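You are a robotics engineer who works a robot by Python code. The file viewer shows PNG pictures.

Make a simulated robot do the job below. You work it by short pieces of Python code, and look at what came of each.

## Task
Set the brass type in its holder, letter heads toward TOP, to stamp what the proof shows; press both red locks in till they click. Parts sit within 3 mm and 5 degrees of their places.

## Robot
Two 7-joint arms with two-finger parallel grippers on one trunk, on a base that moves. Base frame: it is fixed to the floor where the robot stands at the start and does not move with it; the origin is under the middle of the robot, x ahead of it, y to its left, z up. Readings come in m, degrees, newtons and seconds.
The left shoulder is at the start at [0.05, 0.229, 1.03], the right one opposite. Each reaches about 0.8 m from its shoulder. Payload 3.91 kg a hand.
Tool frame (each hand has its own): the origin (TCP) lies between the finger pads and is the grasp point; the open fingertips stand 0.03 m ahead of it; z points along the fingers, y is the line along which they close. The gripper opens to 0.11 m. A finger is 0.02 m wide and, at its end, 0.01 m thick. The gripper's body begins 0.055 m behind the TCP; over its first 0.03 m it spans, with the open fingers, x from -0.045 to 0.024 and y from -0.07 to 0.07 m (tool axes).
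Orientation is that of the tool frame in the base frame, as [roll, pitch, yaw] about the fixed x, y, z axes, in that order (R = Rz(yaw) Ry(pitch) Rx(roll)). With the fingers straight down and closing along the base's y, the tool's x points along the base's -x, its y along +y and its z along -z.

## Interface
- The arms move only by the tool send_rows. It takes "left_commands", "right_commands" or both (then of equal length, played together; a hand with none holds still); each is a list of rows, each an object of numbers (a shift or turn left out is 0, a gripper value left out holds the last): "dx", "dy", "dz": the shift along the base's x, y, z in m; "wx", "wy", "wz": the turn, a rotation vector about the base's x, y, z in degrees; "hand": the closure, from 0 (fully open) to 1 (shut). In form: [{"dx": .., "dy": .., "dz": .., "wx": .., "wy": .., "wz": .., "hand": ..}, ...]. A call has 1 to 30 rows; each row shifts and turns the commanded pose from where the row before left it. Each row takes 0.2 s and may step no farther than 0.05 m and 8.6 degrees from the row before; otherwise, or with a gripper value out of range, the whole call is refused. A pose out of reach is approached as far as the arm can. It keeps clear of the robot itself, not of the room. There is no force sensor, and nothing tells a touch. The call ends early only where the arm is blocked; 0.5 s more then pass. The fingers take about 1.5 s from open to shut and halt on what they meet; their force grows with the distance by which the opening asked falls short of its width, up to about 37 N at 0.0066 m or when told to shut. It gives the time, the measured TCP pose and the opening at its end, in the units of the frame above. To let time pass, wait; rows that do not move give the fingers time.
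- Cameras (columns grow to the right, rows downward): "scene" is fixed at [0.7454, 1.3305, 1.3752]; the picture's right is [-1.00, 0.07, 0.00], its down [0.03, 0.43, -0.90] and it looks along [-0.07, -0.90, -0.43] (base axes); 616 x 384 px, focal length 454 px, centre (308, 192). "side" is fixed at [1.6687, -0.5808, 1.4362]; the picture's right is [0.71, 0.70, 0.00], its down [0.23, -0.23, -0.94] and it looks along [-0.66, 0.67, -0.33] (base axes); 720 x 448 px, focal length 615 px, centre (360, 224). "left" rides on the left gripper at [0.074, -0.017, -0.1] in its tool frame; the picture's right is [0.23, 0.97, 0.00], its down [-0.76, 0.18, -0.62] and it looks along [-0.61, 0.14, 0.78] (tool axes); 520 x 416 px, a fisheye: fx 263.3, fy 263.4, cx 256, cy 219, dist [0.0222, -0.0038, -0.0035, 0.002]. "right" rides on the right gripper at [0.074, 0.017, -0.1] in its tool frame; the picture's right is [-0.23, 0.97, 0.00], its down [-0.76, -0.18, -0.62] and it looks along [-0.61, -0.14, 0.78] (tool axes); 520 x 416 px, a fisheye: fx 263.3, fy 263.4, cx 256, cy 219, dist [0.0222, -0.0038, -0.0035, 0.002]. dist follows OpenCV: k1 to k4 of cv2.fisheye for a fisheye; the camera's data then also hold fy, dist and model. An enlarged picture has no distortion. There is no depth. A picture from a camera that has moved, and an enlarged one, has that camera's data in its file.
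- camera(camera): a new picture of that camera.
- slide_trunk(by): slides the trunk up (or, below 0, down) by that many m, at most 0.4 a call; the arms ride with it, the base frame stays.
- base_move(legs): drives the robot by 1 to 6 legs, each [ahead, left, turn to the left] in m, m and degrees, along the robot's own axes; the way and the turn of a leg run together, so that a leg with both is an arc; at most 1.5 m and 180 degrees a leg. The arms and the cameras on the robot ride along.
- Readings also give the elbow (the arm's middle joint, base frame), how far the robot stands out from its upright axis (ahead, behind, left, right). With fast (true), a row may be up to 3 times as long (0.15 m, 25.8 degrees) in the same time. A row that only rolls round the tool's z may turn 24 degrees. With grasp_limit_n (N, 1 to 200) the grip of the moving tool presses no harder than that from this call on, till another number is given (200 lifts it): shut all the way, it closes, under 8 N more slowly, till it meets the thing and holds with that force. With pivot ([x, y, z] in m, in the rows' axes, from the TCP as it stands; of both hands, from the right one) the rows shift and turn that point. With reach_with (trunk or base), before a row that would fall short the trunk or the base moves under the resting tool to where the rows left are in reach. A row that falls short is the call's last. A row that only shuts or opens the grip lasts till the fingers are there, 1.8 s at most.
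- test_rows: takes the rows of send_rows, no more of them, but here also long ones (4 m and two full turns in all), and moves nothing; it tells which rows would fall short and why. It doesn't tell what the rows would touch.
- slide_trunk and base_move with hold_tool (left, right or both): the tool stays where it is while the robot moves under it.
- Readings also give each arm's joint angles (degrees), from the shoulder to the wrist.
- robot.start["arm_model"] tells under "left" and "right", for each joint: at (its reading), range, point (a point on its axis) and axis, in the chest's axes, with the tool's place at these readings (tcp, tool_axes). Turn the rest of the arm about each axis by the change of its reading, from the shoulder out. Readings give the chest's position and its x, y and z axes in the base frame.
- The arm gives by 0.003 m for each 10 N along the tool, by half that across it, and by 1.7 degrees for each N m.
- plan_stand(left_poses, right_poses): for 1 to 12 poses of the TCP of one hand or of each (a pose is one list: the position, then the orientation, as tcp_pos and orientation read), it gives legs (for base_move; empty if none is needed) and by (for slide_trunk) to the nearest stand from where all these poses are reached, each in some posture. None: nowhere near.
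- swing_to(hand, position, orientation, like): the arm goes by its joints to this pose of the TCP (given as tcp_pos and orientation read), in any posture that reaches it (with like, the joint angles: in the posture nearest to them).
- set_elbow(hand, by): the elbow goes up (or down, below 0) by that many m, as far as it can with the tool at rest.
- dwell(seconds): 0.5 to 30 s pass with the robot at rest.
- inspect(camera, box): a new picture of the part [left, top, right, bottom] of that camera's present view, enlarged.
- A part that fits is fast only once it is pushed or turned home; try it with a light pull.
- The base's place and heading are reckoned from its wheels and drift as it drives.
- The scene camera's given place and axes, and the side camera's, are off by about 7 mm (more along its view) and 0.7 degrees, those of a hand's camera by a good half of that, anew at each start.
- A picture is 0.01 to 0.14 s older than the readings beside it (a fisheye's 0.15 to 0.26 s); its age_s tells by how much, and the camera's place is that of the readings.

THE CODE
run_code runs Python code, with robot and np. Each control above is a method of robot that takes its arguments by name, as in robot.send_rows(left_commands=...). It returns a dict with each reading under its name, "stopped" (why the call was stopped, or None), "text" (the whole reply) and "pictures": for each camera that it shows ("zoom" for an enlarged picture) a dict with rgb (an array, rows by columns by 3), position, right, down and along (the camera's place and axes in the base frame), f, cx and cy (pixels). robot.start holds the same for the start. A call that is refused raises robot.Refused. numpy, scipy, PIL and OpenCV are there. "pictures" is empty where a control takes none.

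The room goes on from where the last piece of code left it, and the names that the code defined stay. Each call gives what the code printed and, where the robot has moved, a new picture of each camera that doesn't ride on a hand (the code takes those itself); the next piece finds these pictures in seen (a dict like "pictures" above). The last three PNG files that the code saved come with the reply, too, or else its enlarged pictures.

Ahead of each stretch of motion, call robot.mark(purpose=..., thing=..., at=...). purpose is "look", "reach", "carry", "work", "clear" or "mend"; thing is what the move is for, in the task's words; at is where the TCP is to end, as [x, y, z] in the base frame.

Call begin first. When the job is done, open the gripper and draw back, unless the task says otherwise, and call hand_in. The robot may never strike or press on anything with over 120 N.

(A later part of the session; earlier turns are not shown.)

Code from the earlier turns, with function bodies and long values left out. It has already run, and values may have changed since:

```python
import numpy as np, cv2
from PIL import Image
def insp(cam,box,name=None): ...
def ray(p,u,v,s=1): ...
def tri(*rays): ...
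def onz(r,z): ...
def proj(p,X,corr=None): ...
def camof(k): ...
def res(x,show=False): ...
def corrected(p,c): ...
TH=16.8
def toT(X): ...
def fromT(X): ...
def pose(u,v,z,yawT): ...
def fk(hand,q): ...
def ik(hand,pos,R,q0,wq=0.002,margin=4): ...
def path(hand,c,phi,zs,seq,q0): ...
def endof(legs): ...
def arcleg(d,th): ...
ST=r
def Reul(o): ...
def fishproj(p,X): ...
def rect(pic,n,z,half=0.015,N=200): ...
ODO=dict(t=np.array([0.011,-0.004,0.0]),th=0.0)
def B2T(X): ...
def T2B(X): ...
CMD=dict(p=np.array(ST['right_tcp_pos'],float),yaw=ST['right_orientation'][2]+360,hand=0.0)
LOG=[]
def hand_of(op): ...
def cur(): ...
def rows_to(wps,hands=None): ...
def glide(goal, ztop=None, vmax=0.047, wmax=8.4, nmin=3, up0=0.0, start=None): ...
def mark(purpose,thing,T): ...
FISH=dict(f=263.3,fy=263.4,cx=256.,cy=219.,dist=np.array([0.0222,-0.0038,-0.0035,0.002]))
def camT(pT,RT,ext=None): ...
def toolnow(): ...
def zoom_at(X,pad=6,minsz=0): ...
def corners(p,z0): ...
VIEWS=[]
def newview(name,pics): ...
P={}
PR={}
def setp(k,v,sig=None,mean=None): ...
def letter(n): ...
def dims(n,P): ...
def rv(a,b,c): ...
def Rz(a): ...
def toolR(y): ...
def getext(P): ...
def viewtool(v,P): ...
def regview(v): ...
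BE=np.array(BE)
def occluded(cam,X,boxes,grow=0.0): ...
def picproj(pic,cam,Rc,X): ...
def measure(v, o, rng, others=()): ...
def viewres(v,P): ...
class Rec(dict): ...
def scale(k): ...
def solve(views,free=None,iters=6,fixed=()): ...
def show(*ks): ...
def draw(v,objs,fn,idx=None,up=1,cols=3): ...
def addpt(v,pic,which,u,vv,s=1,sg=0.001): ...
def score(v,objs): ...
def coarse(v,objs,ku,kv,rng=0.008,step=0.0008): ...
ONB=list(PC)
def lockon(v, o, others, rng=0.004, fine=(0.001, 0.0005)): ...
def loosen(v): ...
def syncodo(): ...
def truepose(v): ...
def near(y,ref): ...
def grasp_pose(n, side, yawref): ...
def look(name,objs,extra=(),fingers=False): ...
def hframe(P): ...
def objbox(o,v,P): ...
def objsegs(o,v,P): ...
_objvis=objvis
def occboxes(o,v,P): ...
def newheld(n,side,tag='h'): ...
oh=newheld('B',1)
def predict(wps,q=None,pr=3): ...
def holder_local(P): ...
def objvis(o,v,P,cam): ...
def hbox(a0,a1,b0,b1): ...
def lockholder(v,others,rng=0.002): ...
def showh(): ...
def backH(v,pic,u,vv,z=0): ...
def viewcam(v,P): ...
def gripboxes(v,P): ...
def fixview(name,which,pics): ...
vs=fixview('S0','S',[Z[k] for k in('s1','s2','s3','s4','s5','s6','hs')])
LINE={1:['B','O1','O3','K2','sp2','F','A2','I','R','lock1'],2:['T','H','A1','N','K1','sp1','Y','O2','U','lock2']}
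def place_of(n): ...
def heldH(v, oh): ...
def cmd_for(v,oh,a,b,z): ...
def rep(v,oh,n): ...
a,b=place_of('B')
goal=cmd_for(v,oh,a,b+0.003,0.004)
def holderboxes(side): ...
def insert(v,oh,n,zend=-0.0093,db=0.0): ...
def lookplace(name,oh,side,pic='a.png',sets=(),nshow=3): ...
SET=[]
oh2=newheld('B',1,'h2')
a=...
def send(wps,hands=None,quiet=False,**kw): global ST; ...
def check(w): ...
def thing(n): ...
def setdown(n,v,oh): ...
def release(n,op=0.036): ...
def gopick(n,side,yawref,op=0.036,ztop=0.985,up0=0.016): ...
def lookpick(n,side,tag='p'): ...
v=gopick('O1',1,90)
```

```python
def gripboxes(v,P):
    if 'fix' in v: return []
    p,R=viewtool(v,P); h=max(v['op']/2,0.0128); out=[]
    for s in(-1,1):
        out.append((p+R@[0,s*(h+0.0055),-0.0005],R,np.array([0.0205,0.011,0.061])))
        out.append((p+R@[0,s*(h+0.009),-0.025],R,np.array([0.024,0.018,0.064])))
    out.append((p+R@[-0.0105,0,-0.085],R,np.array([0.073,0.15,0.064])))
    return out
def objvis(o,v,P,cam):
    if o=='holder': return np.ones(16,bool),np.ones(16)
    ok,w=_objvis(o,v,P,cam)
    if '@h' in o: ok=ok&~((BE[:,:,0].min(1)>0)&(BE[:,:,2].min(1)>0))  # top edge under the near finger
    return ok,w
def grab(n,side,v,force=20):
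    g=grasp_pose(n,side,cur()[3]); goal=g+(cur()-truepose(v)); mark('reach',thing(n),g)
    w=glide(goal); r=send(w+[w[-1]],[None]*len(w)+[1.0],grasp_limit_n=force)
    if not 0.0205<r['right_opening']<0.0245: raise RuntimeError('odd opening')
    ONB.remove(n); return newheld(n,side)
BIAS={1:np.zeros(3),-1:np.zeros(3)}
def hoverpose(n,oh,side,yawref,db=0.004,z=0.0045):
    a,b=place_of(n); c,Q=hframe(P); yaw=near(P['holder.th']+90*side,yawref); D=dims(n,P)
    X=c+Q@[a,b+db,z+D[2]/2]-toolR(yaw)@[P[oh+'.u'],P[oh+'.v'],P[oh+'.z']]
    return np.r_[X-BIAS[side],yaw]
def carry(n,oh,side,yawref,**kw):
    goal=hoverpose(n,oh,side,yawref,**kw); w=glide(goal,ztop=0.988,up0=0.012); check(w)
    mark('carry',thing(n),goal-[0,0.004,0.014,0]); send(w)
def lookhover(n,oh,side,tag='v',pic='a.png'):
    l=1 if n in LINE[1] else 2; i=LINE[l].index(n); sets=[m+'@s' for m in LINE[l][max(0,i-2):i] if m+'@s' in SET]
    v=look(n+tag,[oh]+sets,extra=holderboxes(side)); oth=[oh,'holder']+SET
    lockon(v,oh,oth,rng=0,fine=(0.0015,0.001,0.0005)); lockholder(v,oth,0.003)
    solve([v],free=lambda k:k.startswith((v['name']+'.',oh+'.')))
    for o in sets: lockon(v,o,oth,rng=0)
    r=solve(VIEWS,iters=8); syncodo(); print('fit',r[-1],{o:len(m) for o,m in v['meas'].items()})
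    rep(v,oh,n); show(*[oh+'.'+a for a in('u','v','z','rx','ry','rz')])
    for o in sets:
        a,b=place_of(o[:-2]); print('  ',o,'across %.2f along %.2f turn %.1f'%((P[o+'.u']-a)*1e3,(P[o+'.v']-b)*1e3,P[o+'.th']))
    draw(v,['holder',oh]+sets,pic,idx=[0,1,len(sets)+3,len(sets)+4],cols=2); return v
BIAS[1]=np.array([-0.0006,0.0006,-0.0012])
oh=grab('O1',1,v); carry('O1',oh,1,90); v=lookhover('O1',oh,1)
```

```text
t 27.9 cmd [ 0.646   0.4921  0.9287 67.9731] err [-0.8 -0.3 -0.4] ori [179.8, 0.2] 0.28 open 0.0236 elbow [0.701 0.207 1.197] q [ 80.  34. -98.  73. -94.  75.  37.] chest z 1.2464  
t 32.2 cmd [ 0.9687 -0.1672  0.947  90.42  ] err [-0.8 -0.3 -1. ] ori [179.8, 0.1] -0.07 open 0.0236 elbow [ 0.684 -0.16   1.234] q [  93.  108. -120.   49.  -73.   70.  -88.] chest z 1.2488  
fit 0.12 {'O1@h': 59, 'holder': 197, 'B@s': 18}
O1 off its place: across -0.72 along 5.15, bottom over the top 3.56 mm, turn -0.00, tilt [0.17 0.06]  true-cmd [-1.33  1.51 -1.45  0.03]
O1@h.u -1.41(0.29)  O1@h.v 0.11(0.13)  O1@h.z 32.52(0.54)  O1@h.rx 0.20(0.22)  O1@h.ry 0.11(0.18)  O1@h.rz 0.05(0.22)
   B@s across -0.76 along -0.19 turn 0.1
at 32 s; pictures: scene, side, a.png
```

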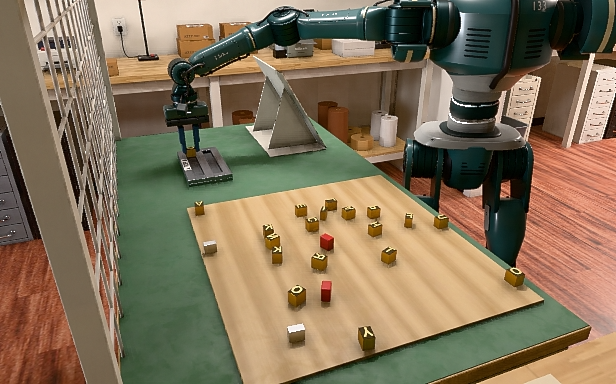

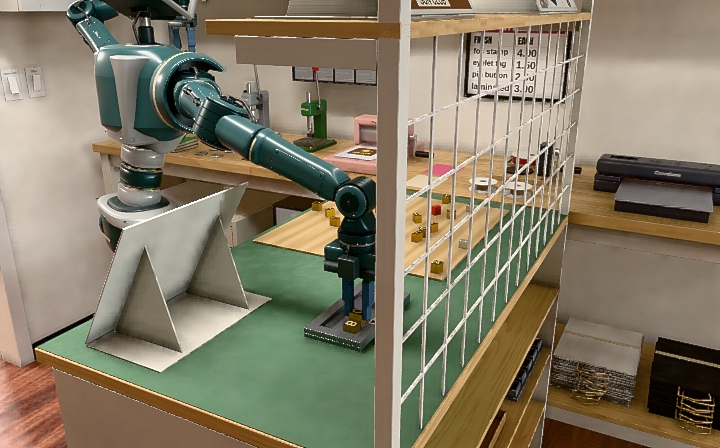

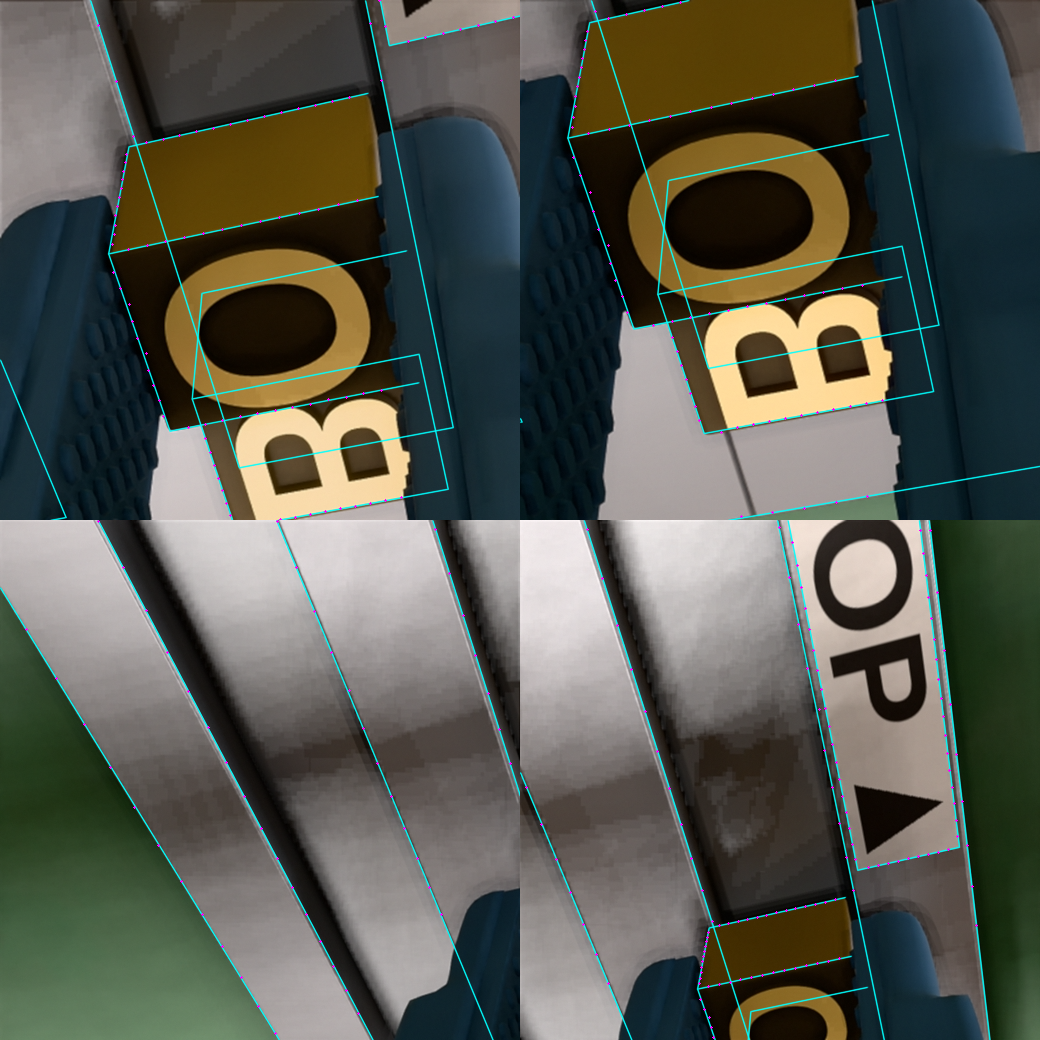

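```python
def relook(name,oh,side,pic=None):
    v=look(name,[oh],extra=holderboxes(side)); oth=[oh,'holder']+SET
    lockon(v,oh,oth,rng=0); lockholder(v,oth,0.0015)
    r=solve([v],free=lambda k:k.startswith((name+'.',)),iters=8); print('fit',r[-1],end=' ')
    rep(v,oh,oh.split('@')[0])
    if pic: draw(v,['holder',oh],pic,idx=range(3))
    return v
def copyheld(oh,tag):
    o=oh.split('@')[0]+'@'+tag
    for a in('u','v','z','rx','ry','rz'): setp(o+'.'+a,P[oh+'.'+a],{'v':0.0001,'u':0.0006,'z':0.0006}.get(a,PR[oh+'.'+a][1]))
    return o
a,b=place_of('O1')
send([cmd_for(v,oh,a,b+0.004,0.0022),cmd_for(v,oh,a,b+0.003,0.0012)]); v=relook('O1w',oh,1)
def insert(v,oh,n,zend=-0.0098,db=0.0):
    a,b=place_of(n); b+=db; now,_=heldH(v,oh); e=now[1]-b
    st=[(0.85,0.0007),(0.65,-0.0025),(0.35,-0.006),(0.05,zend+0.0008),(0,zend)]
    if now[2]>0.0025: st=[(0.95,now[2]*0.55)]+st
    return send([cmd_for(v,oh,a,b+e*f,z) for f,z in st])
if abs(heldH(v,oh)[0][0]-a)<0.0005:
    insert(v,oh,'O1'); oh2=copyheld(oh,'h2'); v=lookplace('O1x',oh2,1)
```

```text
t 33.0 cmd [ 0.9695 -0.1694  0.9446 90.4266] err [-0.8  0.1 -1. ] ori [-180.0, 0.1] 0.03 open 0.0236 elbow [ 0.684 -0.162  1.232] q [  94.  108. -121.   48.  -72.   70.  -88.] chest z 1.2488  
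fit 0.14 O1 off its place: across -0.48 along 3.21, bottom over the top 1.65 mm, turn -0.03, tilt [ 0.28 -0.16]  true-cmd [-1.73  1.55 -0.99 -0.01]
t 34.7 cmd [ 0.9699 -0.1726  0.9332 90.4569] err [-1.2  0.8 -1. ] ori [-180.0, 0.0] -0.0 open 0.0236 elbow [ 0.689 -0.154  1.231] q [  96.  107. -126.   46.  -69.   68.  -90.] chest z 1.2488  
fit 0.14
O1 off its place: across -0.31 along -0.47, bottom over the top -9.86 mm, turn -0.06, tilt [ 0.22 -0.07]  true-cmd [-2.07  1.11 -0.91 -0.08]
O1@h2.u -1.49(0.12)  O1@h2.v 0.12(0.06)  O1@h2.z 32.64(0.20)  O1@h2.rx 0.16(0.22)  O1@h2.ry -0.08(0.17)  O1@h2.rz 0.03(0.19)
at 35 s; pictures: scene, side, a.png
```

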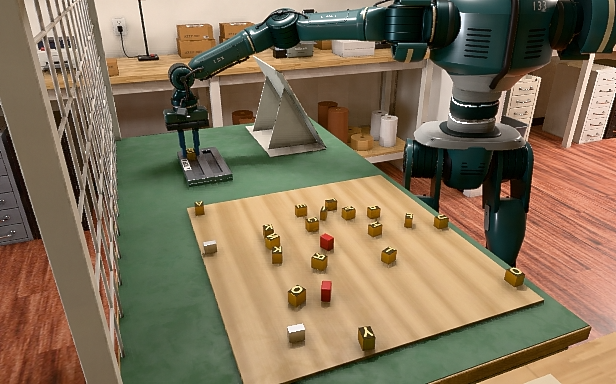

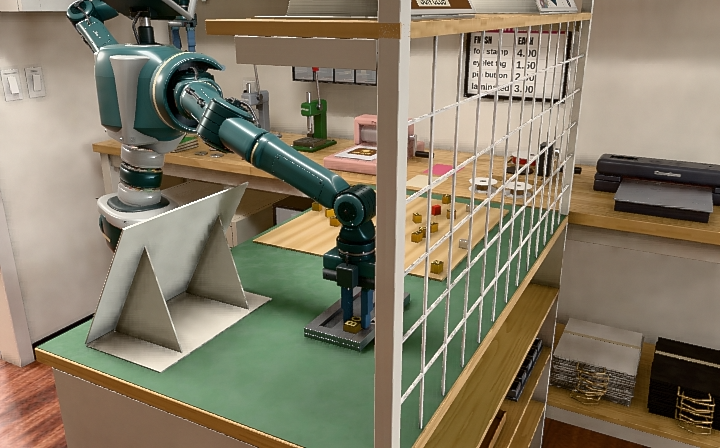

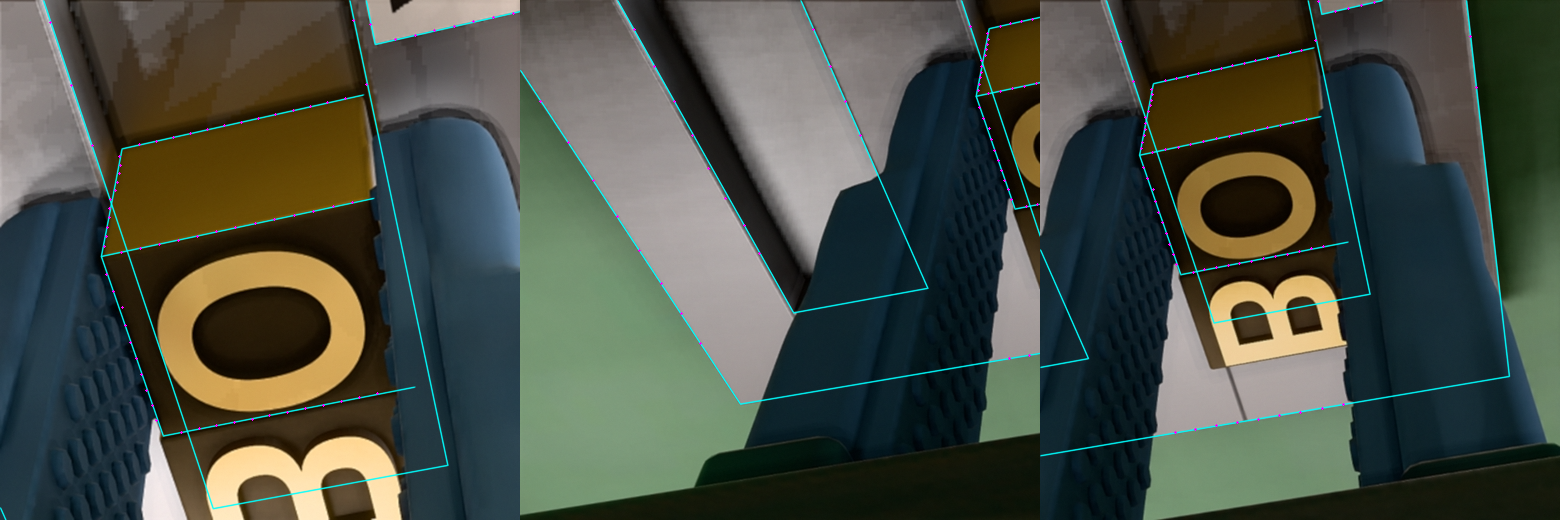

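```python
setdown('O1',v,oh2); release('O1'); v=gopick('O3',1,180)
```

```text
t 36.1 cmd [ 0.9699 -0.1726  0.9332 90.4569] err [-1.5  0.3 -1.1] ori [-180.0, 0.0] -0.0 open 0.0364 elbow [ 0.688 -0.153  1.229] q [  96.  107. -126.   46.  -69.   68.  -90.] chest z 1.2488  
t 40.8 cmd [  0.5334   0.5968   0.9523 181.8495] err [-2.   0.5 -2. ] ori [-179.7, -0.1] 0.41 open 0.0364 elbow [0.588 0.309 1.195] q [ 81.   6. -94.  46. -93.  80. -77.] chest z 1.2488  
fit 0.39 ['O3'] pts 70 grasp-true [  0.83  -0.96 -24.12  -0.22] true-cmd [-1.25  0.99 -0.2   0.33]
wO 19.32(0.04)  d 23.86(0.04)  h 21.54(0.06)  zb 884.96(0.51)  ex -6.68(0.27)  ey 1.34(0.19)  ez 3.83(0.44)  erx 0.27(0.04)  ery 0.39(0.04)  erz 0.16(0.12)
at 41 s; pictures: scene, side, p.png
```

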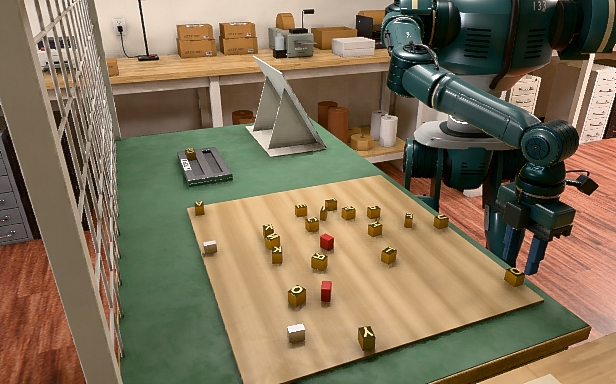

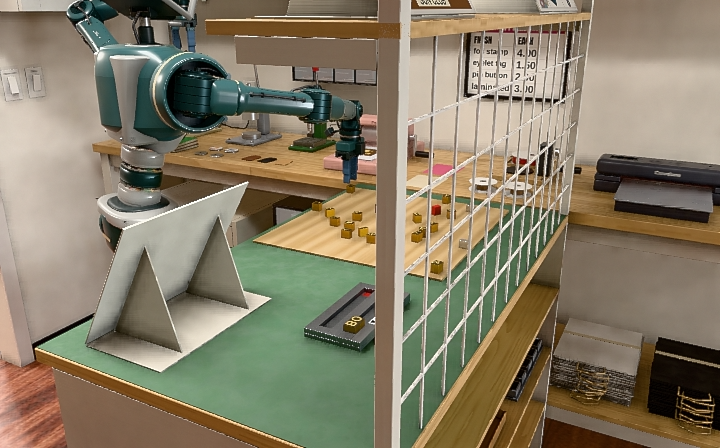

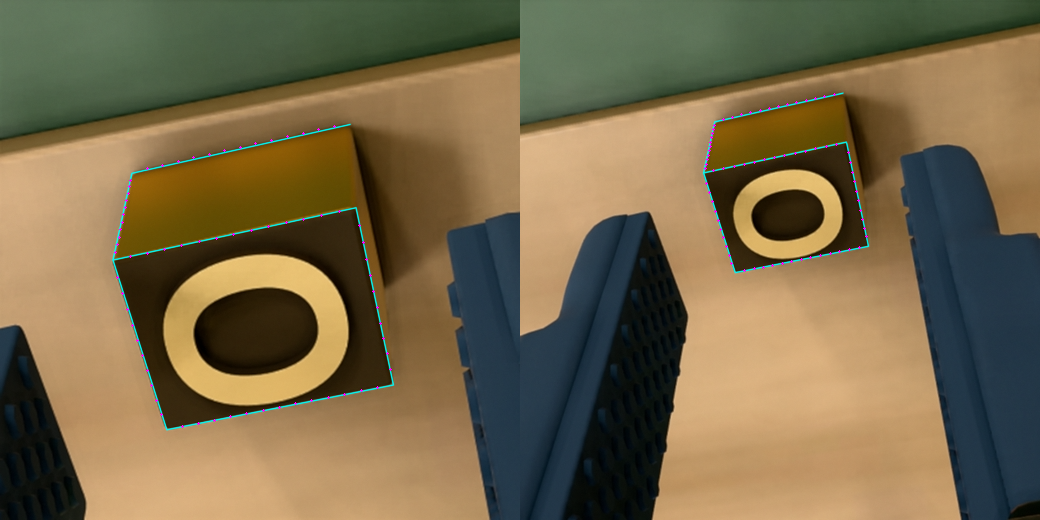

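```python
FF=dict(u=0.0005,v=0.0)
def insert(v,oh,n,zend=-0.0098,db=0.0,ff=None):
    a,b=place_of(n); b+=db+FF['v']; now,_=heldH(v,oh); e=now[1]-b; ff=FF['u'] if ff is None else ff
    st=[(0.85,0.0007,0.7),(0.65,-0.0025,0.9),(0.35,-0.006,1),(0.05,zend+0.0008,1),(0,zend,1)]
    if now[2]>0.0025: st=[(0.95,now[2]*0.55,0.5)]+st
    return send([cmd_for(v,oh,a+ff*g,b+e*f,z) for f,z,g in st])
def place(n,oh,side,v):
    a,b=place_of(n); now,t=heldH(v,oh); ff=None
    if abs(now[0]-a)>0.0025 or abs(now[3])>1.5 or np.abs(t).max()>2.5 or now[2]<0.0015 or not 0.0012<now[1]-b<0.007: raise RuntimeError('check the hover')
    if abs(now[0]-a)>0.0006:
        e=now[1]-b; send([cmd_for(v,oh,a+FF['u']*0.5,b+e*0.85,(now[2]+0.0014)/2),cmd_for(v,oh,a+FF['u']*0.6,b+e*0.7,0.0014)]); v=relook(n+'w',oh,side); ff=FF['u']*0.5
        if abs(heldH(v,oh)[0][0]-a)>0.0007: raise RuntimeError('still off')
    insert(v,oh,n,ff=ff); oh2=copyheld(oh,'h2'); v=lookplace(n+'x',oh2,side,pic='b.png'); return v,oh2
BIAS[1]=np.array([-0.0013,0.0013,-0.0010])
oh=grab('O3',1,v); carry('O3',oh,1,90,z=0.004); v=lookhover('O3',oh,1); v,oh2=place('O3',oh,1,v)
```

```text
t 43.1 cmd [  0.5345   0.596    0.9282 181.554 ] err [-1.8  0.4 -1.3] ori [-179.9, -0.1] 0.22 open 0.0235 elbow [0.585 0.307 1.187] q [ 78.   6. -95.  44. -94.  77. -78.] chest z 1.2488  
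t 48.0 cmd [ 0.9688 -0.149   0.9468 90.383 ] err [-2.2 -0.9  0.1] ori [179.8, 0.1] 0.29 open 0.0235 elbow [ 0.685 -0.16   1.239] q [  90.  108. -117.   52.  -73.   69.  -85.] chest z 1.2476  
fit 0.12 {'O3@h': 59, 'holder': 180, 'B@s': 18, 'O1@s': 6}
O3 off its place: across -1.28 along 2.35, bottom over the top 5.59 mm, turn 0.02, tilt [-0.07  0.03]  true-cmd [-2.51 -0.2  -0.3   0.13]
O3@h.u -1.80(0.26)  O3@h.v 0.04(0.12)  O3@h.z 31.48(0.45)  O3@h.rx 0.04(0.23)  O3@h.ry -0.16(0.18)  O3@h.rz 0.10(0.22)
   B@s across -0.69 along -0.03 turn 0.1
   O1@s across -0.41 along -0.47 turn -0.1
t 48.7 cmd [ 0.9704 -0.1497  0.9426 90.3656] err [-2.  -0.9  0.2] ori [179.8, 0.1] 0.31 open 0.0235 elbow [ 0.685 -0.158  1.241] q [  91.  107. -119.   51.  -72.   68.  -85.] chest z 1.2476  
fit 0.16 O3 off its place: across 0.45 along 2.07, bottom over the top 0.73 mm, turn 0.16, tilt [-0.15  0.12]  true-cmd [-2.42  0.29 -0.98  0.29]
t 50.0 cmd [ 0.9702 -0.1517  0.9321 90.2101] err [-2.3  0.4 -0.2] ori [179.9, 0.0] -0.03 open 0.0235 elbow [ 0.688 -0.154  1.236] q [  92.  106. -122.   50.  -69.   66.  -86.] chest z 1.2476  
fit 0.2
O3 off its place: across 0.41 along 0.07, bottom over the top -8.69 mm, turn -0.24, tilt [-0.23  0.42]  true-cmd [-2.32  0.2  -0.42 -0.07]
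O3@h2.u -1.58(0.12)  O3@h2.v 0.09(0.06)  O3@h2.z 30.92(0.20)  O3@h2.rx -0.01(0.22)  O3@h2.ry -0.49(0.17)  O3@h2.rz -0.01(0.20)
at 50 s; pictures: scene, side, a.png, b.png
```

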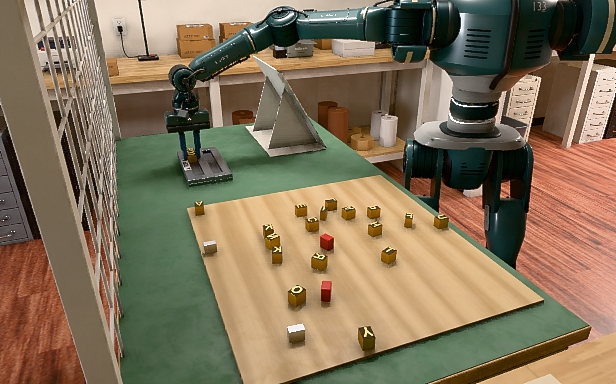

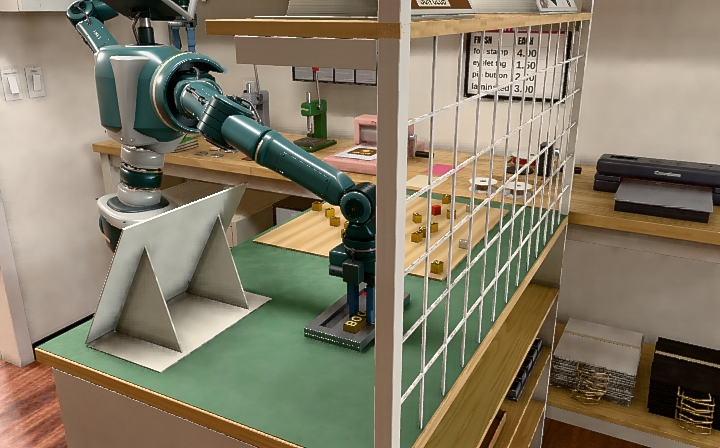

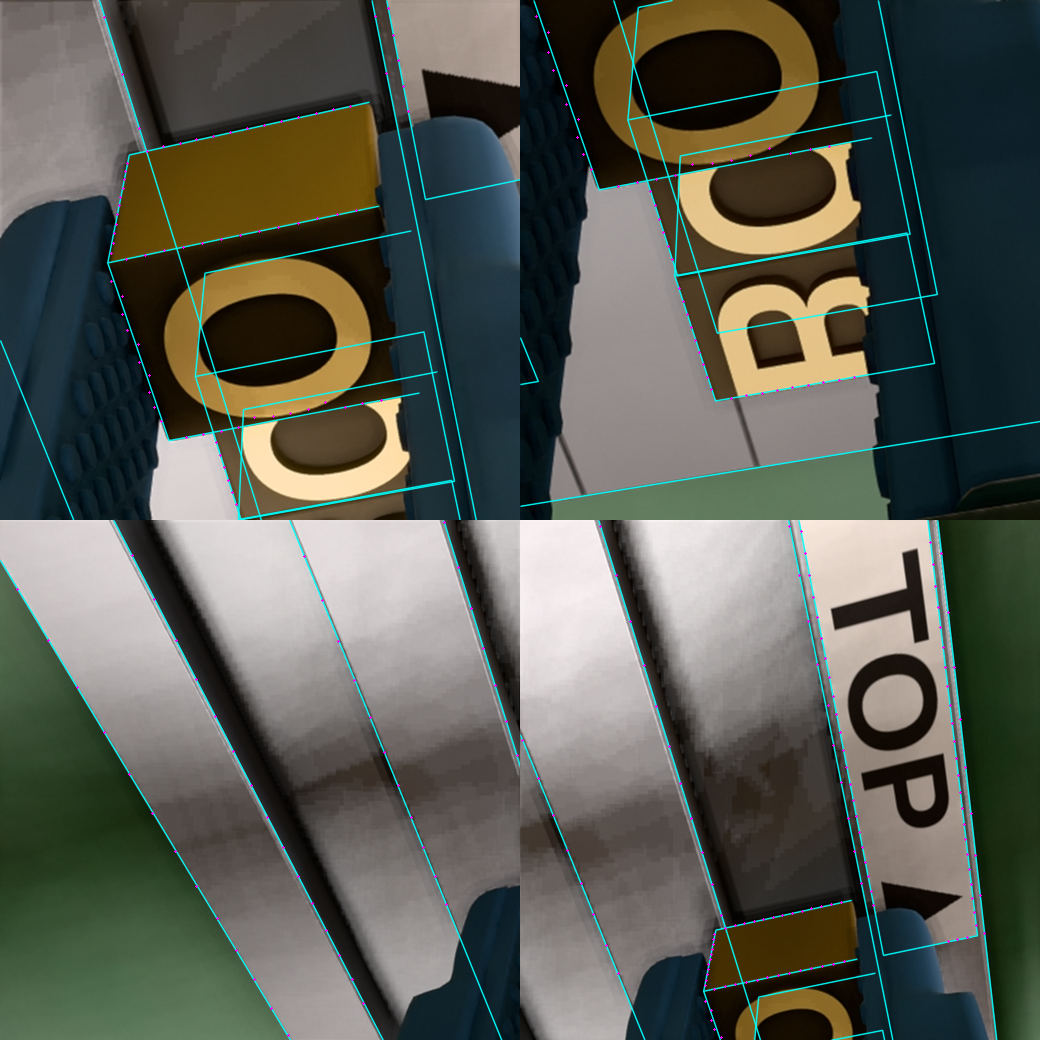

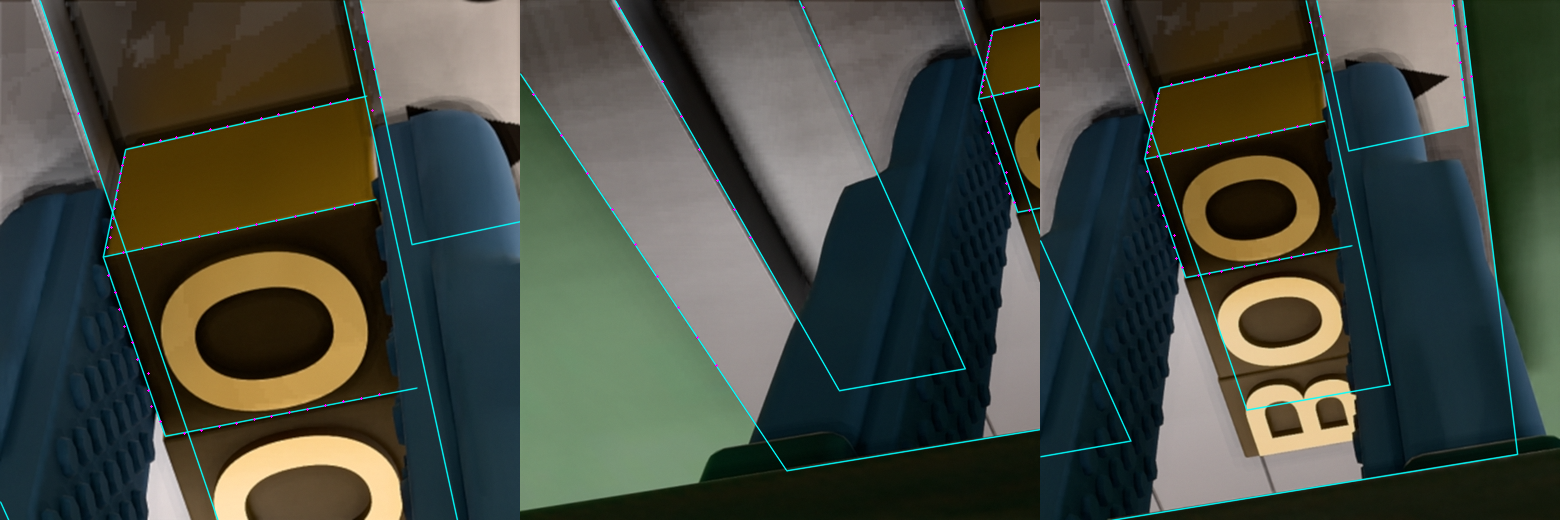

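```python
v3=[q for q in VIEWS if q['name']=='B3'][0]
T1=np.array([backH(v3,v3['pics'][2],u,w_,0.0002) for u,w_ in[(325,302),(327,370),(403,325)]]); T2=np.array([backH(v3,v3['pics'][4],u,w_,0.0002) for u,w_ in[(403,170),(406,225),(454,189)]]); print(T1,T2)
for k,x in dict(Hta=(T1[:2,0].mean()+T2[:2,0].mean())/2,Htb=(T1[2,0]+T2[2,0])/2,Ht1=T1[2,1],Ht2=T2[2,1],Htw=abs(T1[0,1]-T1[1,1])/2).items(): setp(k,x/1e3,0.001)
_hl=holder_local
def holder_local(P):
    S=list(_hl(P)); z=0.0002
    for b in(P['Ht1'],P['Ht2']):
        A=[P['Hta'],b-P['Htw'],z];B_=[P['Hta'],b+P['Htw'],z];C=[P['Htb'],b,z]; S+=[np.array([A,B_]),np.array([A,C]),np.array([B_,C])]
    return np.array(S)
def objvis(o,v,P,cam):
    if o=='holder': return np.ones(22,bool),np.ones(22)
    ok,w=_objvis(o,v,P,cam)
    if '@h' in o:
        ok=ok&~((BE[:,:,0].min(1)>0)&(BE[:,:,2].min(1)>0))
        if '@h2' in o: ok=ok&~((BE[:,:,1].max(1)<0)&(BE[:,:,2].min(1)>0))
        w=np.where((BE[:,:,0].max(1)<0)&(BE[:,:,2].min(1)>0),0.3,1.0)
    return ok,w
def holderboxes(side):
    c,Q=hframe(P); b=(Q.T@(cur()[:3]-c))[1]; out=[]
    for b0,b1 in ((-0.05,0.0),(0.0,0.045),(0.045,0.09)):
        lo,hi=sorted([b+side*b0,b+side*b1]); lo=max(lo,-0.112); hi=min(hi,0.112)
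        if hi-lo>0.012: out+= [hbox(-0.06,0.0,lo,hi),hbox(0.0,0.06,lo,hi)]
    return out
_look=look
def look(name,objs,extra=(),fingers=False):
    v=_look(name,objs,extra,fingers)
    if len(extra): v['pics'].append(robot.inspect(camera='right',box=[130,0,330,30])['pictures']['zoom'])
    return v
for q in VIEWS:
    if 'holder' in q['meas']: measure(q,'holder',0.0007,[o for o in q['meas'] if o!='holder']+([] if q['name'][0]=='B' else SET))
VIEWS.pop(); oh2=copyheld(oh,'h2'); v=lookplace('O3y',oh2,1,pic=None)
print(solve(VIEWS,iters=8)); rep(v,oh2,'O3'); print(np.bincount(v['meas']['holder'][:,0].astype(int),minlength=22)); show(*[oh2+'.'+a for a in('u','v','z','rx','ry','rz')]);show(*[oh+'.'+a for a in('u','v','z','rx','ry','rz')])
draw(v,['holder',oh2],'a.png',idx=[0,2,4,5,6,7])
```

```text
[[ 39.8495 -26.2996   0.2   ]
 [ 39.4793 -37.8123   0.2   ]
 [ 52.7897 -32.0761   0.2   ]] [[39.5797 37.8891  0.2   ]
 [39.4717 26.4623  0.2   ]
 [52.7907 32.0134  0.2   ]]
fit 0.19
O3 off its place: across 0.32 along -0.11, bottom over the top -9.31 mm, turn -0.42, tilt [-0.03  0.07]  true-cmd [-2.32  0.15 -0.44 -0.07]
O3@h2.u -1.79(0.16)  O3@h2.v 0.05(0.08)  O3@h2.z 31.51(0.35)  O3@h2.rx 0.18(0.23)  O3@h2.ry -0.15(0.13)  O3@h2.rz 0.17(0.19)
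[0.2, 0.44, 0.45, 0.25, 0.19, 0.15, 0.15, 0.1, 0.21, 0.13, 0.13, 0.14, 0.38, 0.12, 0.15, 0.13]
O3 off its place: across 0.32 along -0.09, bottom over the top -9.37 mm, turn -0.42, tilt [-0.03  0.08]  true-cmd [-2.42  0.1  -0.34 -0.07]
[22 15  0  0 19 18  0  0 23 19  0  0 25 29  0  9  0  2  2  6  7  7]
O3@h2.u -1.79(0.22)  O3@h2.v 0.04(0.08)  O3@h2.z 31.51(0.42)  O3@h2.rx 0.18(0.23)  O3@h2.ry -0.15(0.15)  O3@h2.rz 0.16(0.21)
O3@h.u -1.78(0.23)  O3@h.v 0.02(0.10)  O3@h.z 31.46(0.39)  O3@h.rx -0.08(0.20)  O3@h.ry -0.19(0.14)  O3@h.rz 0.06(0.19)
at 50 s; pictures: a.png
```

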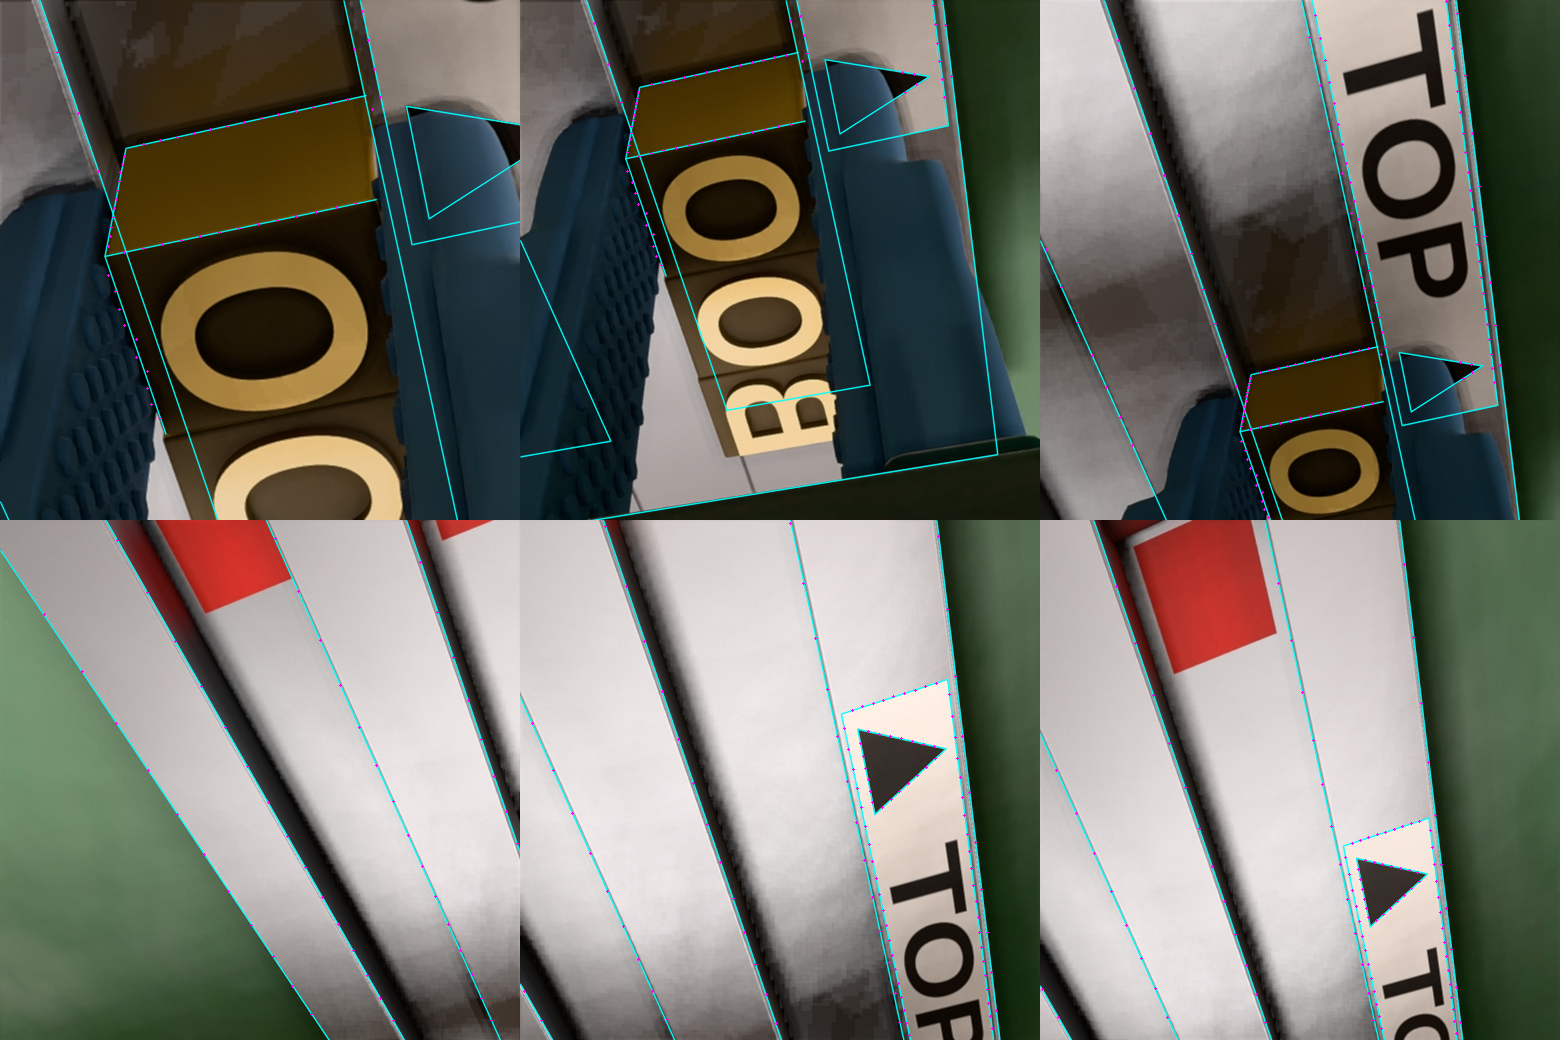

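```python
def rectpts(c,th,d,w,n=12):
    t=np.linspace(-.5,.5,n); e=np.vstack([np.c_[t,0*t+s] for s in(-.5,.5)]+[np.c_[0*t+s,t] for s in(-.5,.5)])*[d,w]
    return e@Rz(th)[:2,:2].T+c
def clearance(n,side,op,shift=0):
    g=grasp_pose(n,side,0); th=P[n+'.th']; out=[]
    for s in(-1,1):
        c=g[:2]+Rz(th)[:2,:2]@[s*(op/2+0.0055)+shift,0]; best=(9,None)
        for m in ONB:
            if m==n: continue
            D=dims(m,P); X=(rectpts([P[m+'.u'],P[m+'.v']],P[m+'.th'],D[0],D[1],25)-c)@Rz(th)[:2,:2]; q=np.abs(X)-[0.0055,0.01]
            dd=(np.linalg.norm(np.maximum(q,0),axis=1)+np.minimum(q.max(1),0)).min()
            if dd<best[0]: best=(dd,m)
        out.append((round(best[0]*1e3,1),best[1]))
    return out
for n in ['K2','T','H','A1','N','K1','F','I','R','lock1','lock2','O2']: print(n,round(P[n+'.th']),clearance(n,1,0.036))
setdown('O3',v,oh2); release('O3',0.034); v=gopick('K2',1,0,op=0.034)
```

```text
K2 -108 [(np.float64(51.4), 'N'), (np.float64(4.6), 'N')]
T -157 [(np.float64(83.5), 'H'), (np.float64(59.1), 'H')]
H -168 [(np.float64(63.3), 'A1'), (np.float64(38.6), 'P')]
A1 9 [(np.float64(10.3), 'P'), (np.float64(19.6), 'I')]
N -159 [(np.float64(20.4), 'K2'), (np.float64(5.4), 'K1')]
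K1 -96 [(np.float64(-3.3), 'N'), (np.float64(41.4), 'N')]
F -127 [(np.float64(42.3), 'H'), (np.float64(45.7), 'U')]
I 56 [(np.float64(1.6), 'L'), (np.float64(10.1), 'C')]
R 130 [(np.float64(38.8), 'K2'), (np.float64(47.8), 'lock1')]
lock1 110 [(np.float64(34.0), 'C'), (np.float64(38.4), 'R')]
lock2 62 [(np.float64(38.3), 'O2'), (np.float64(26.2), 'O2')]
O2 -152 [(np.float64(48.1), 'lock2'), (np.float64(15.4), 'lock2')]
t 50.6 cmd [ 0.9702 -0.1517  0.9321 90.2101] err [-2.6  0.  -0.5] ori [179.8, 0.0] -0.03 open 0.0342 elbow [ 0.688 -0.154  1.236] q [  92.  106. -123.   50.  -69.   66.  -86.] chest z 1.2476  
t 54.4 cmd [  0.8957   0.3813   0.9519 -18.3566] err [-4.   0.5 -0.8] ori [180.0, 0.2] 0.23 open 0.0342 elbow [0.735 0.135 1.214] q [ 81.  50. -97.  47. -84.  76.  80.] chest z 1.2531  
fit 0.2 ['K2', 'N', 'K1'] pts 70 grasp-true [  2.11   0.02 -23.03  -0.29] true-cmd [-3.07  0.26 -0.72  0.14]
wK 18.41(0.04)  d 23.81(0.03)  h 21.54(0.06)  zb 885.12(0.44)  ex -6.70(0.24)  ey 1.32(0.17)  ez 3.94(0.41)  erx 0.27(0.04)  ery 0.43(0.04)  erz 0.15(0.10)
at 54 s; pictures: scene, side, p.png
```

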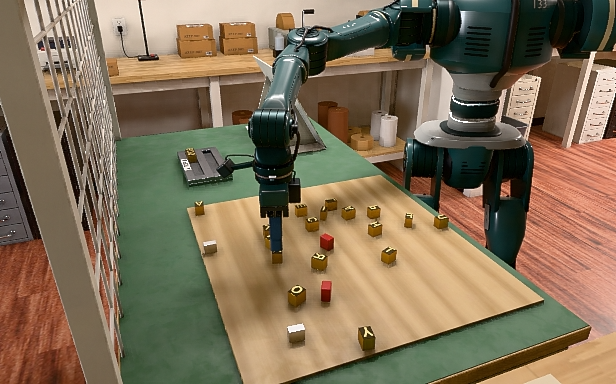

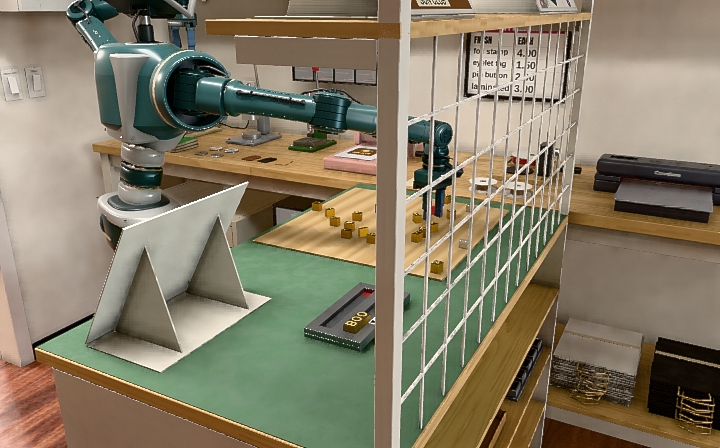

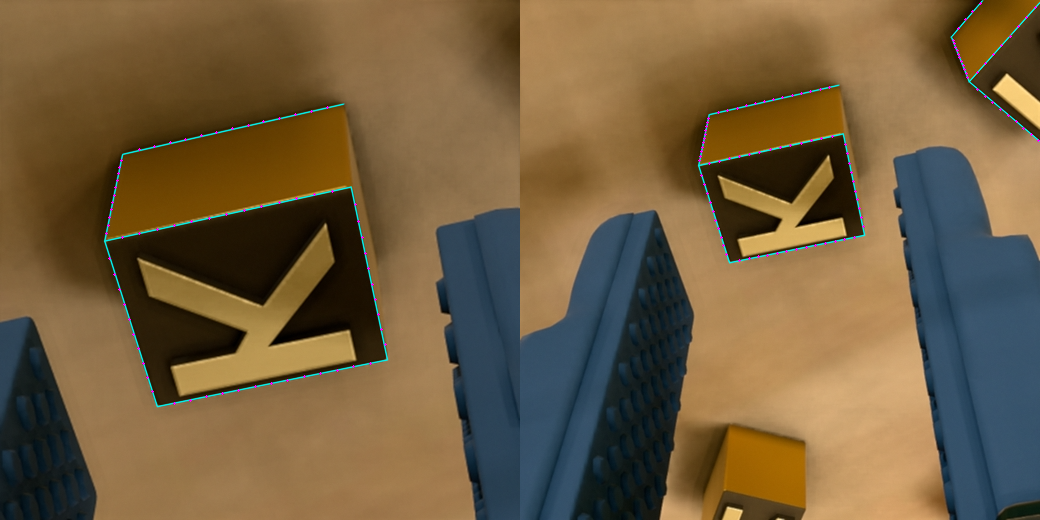

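```python
def resync(v):
    t=truepose(v); CMD['p']=T2B(t[:3]); v['cmd']['p']=CMD['p'].copy()
resync(v); BIAS[1]=np.array([0,0,0.]); FF['u']=0.0003
oh=grab('K2',1,v); carry('K2',oh,1,90,z=0.004); v=lookhover('K2',oh,1); v,oh2=place('K2',oh,1,v)
```

```text
t 56.1 cmd [  0.8954   0.381    0.9281 -18.6837] err [ 1.4 -0.6 -0. ] ori [179.9, -0.1] 0.13 open 0.0233 elbow [0.735 0.142 1.204] q [ 78.  48. -97.  43. -84.  73.  78.] chest z 1.2531  
t 59.7 cmd [ 0.9679 -0.1288  0.9457 90.3832] err [ 1.6 -1.3 -1.1] ori [179.7, -0.1] 0.16 open 0.0233 elbow [ 0.685 -0.157  1.243] q [  88.  107. -115.   55.  -73.   68.  -81.] chest z 1.2486  
fit 0.15 {'K2@h': 59, 'holder': 224, 'O1@s': 21, 'O3@s': 18}
K2 off its place: across 0.09 along 3.24, bottom over the top 4.27 mm, turn 0.05, tilt [ 0.2  -0.16]  true-cmd [0.25 0.13 1.46 0.03]
K2@h.u -2.84(0.23)  K2@h.v -0.13(0.10)  K2@h.z 33.47(0.42)  K2@h.rx 0.28(0.23)  K2@h.ry 0.11(0.13)  K2@h.rz -0.02(0.20)
   O1@s across -0.40 along -0.57 turn -0.0
   O3@s across 0.08 along 0.24 turn -0.1
t 61.1 cmd [ 0.9681 -0.132   0.9317 90.3339] err [-0.4  0.5  0.3] ori [179.6, 0.1] 0.21 open 0.0233 elbow [ 0.692 -0.15   1.237] q [  89.  106. -120.   53.  -70.   66.  -82.] chest z 1.2486  
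fit 0.12
K2 off its place: across -0.21 along -0.53, bottom over the top -10.26 mm, turn -0.01, tilt [0.16 0.07]  true-cmd [-0.35 -0.31  0.92  0.09]
K2@h2.u -2.84(0.16)  K2@h2.v -0.15(0.08)  K2@h2.z 33.40(0.35)  K2@h2.rx 0.41(0.23)  K2@h2.ry -0.04(0.13)  K2@h2.rz 0.05(0.19)
at 61 s; pictures: scene, side, a.png, b.png
```

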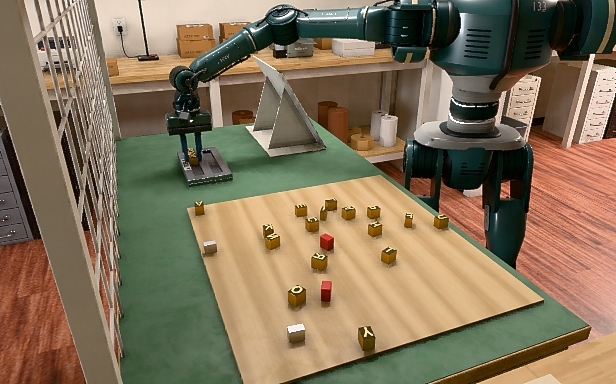

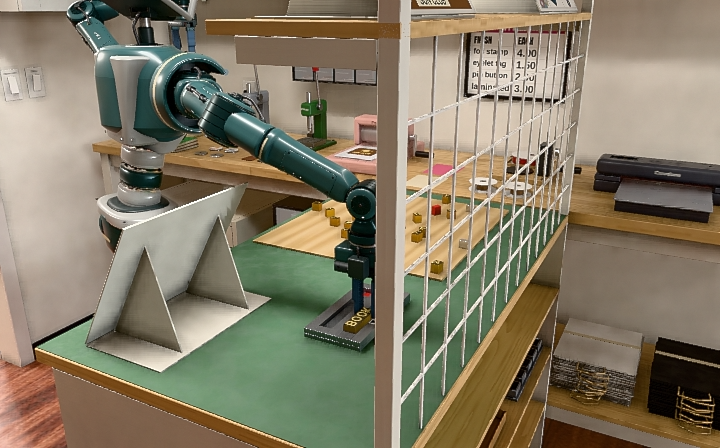

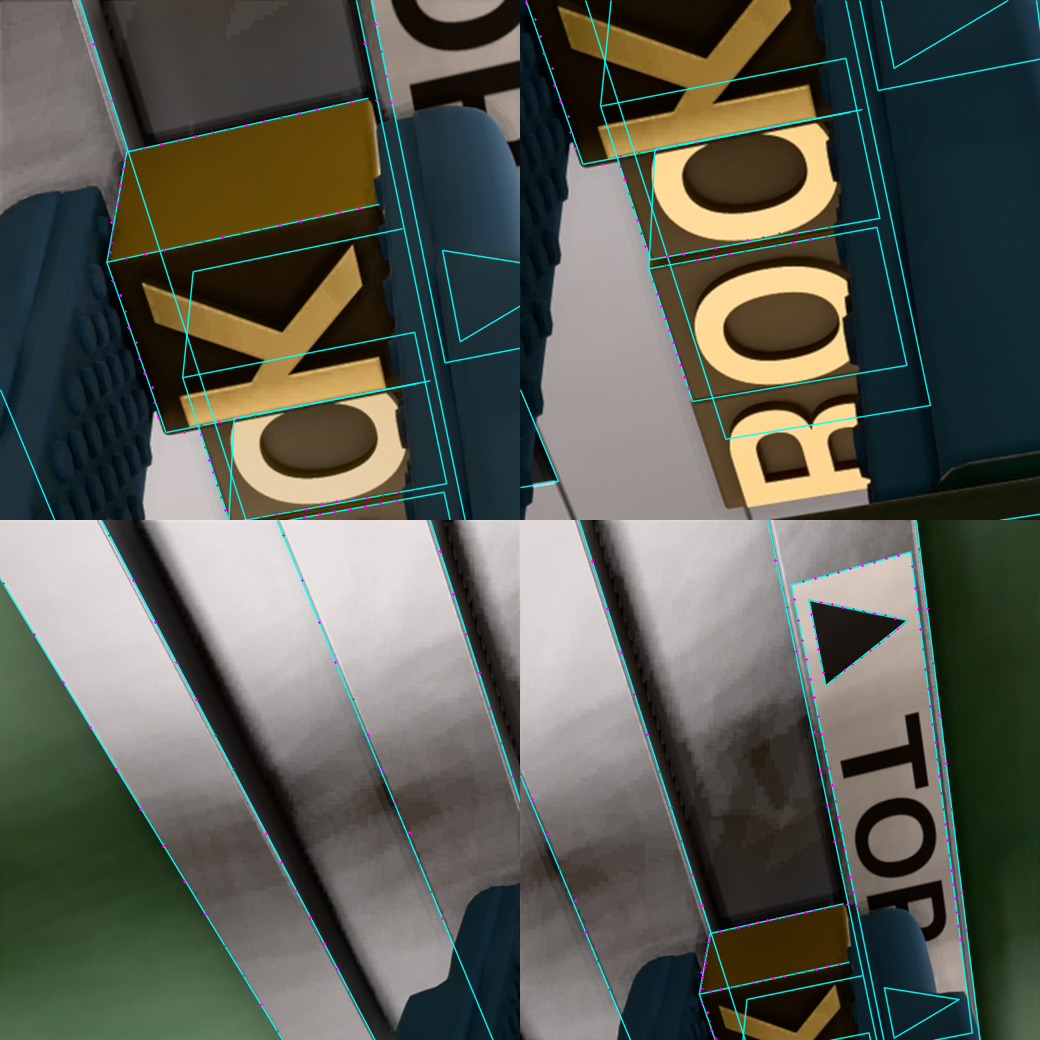

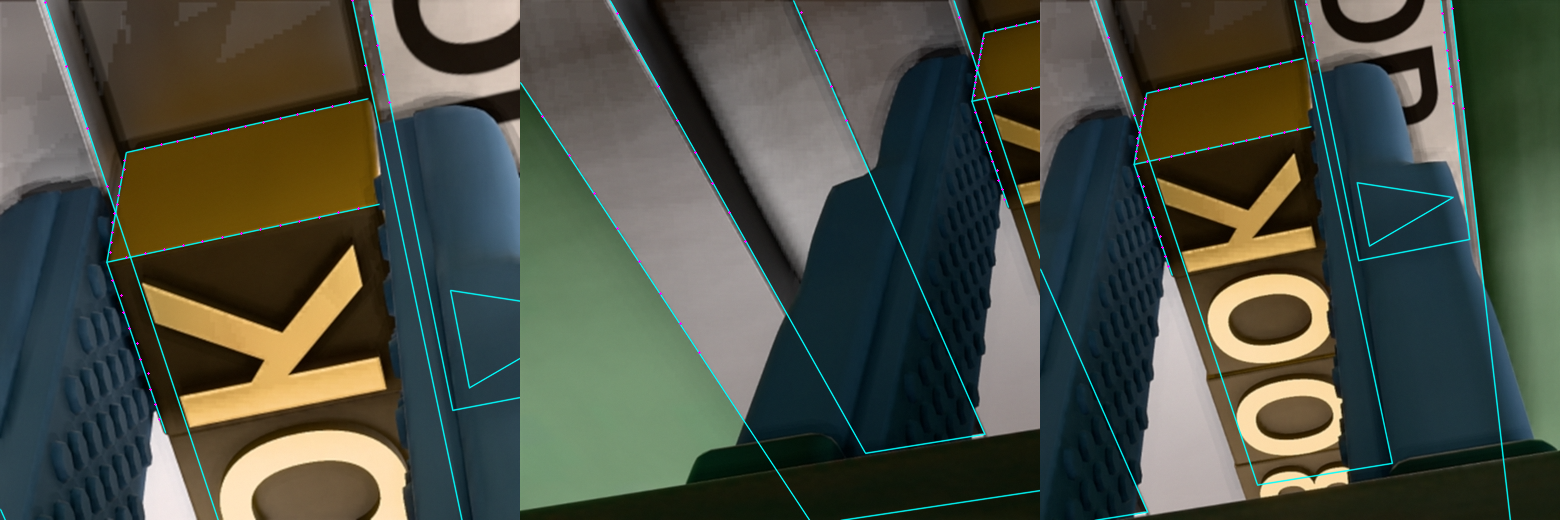

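```python
FF['v']=0.0003
setdown('K2',v,oh2); resync(v)
g=grasp_pose('T',1,-60); w=glide(g+[0,0,0.024,0],ztop=0.985,up0=0.016); print(len(w)); q=predict(w,pr=50)
if q[6]<167:
    release('K2'); v=gopick('T',1,-60); resync(v)
    c=robot.camera(camera='right'); Image.fromarray(c['pictures']['right']['rgb']).save('a.png')
```

```text
22
[ 0.968 -0.132  0.946 90.334] [  88.  107. -116.   54.  -72.   68.  -82.] 0.0 [ 0.6877 -0.1555  1.243 ]
[  0.703   0.457   0.952 -67.1  ] [ 80.  44. -93.  77. -95.  78. 166.] 0.0 [0.7265 0.1645 1.2057]
t 61.7 cmd [ 0.9678 -0.1323  0.9326 90.3339] err [ 0.5  0.8 -0.6] ori [-179.7, -0.1] 0.11 open 0.0361 elbow [ 0.692 -0.15   1.239] q [  89.  105. -120.   52.  -69.   66.  -83.] chest z 1.2486  
t 66.6 cmd [  0.7032   0.4575   0.9522 -67.0996] err [ 0.3 -0.4 -0.3] ori [180.0, -0.1] 0.04 open 0.0361 elbow [0.726 0.165 1.204] q [ 80.  44. -94.  76. -94.  78. 165.] chest z 1.2479  
fit 0.24 ['T', 'R'] pts 68 grasp-true [ -0.15  -0.35 -23.26  -0.04] true-cmd [ 0.19  0.42 -0.83  0.21]
wT 17.23(0.04)  d 23.83(0.03)  h 21.57(0.06)  zb 885.16(0.41)  ex -6.62(0.23)  ey 1.36(0.16)  ez 3.72(0.38)  erx 0.29(0.03)  ery 0.43(0.03)  erz 0.12(0.09)
at 67 s; pictures: scene, side, p.png, a.png
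```

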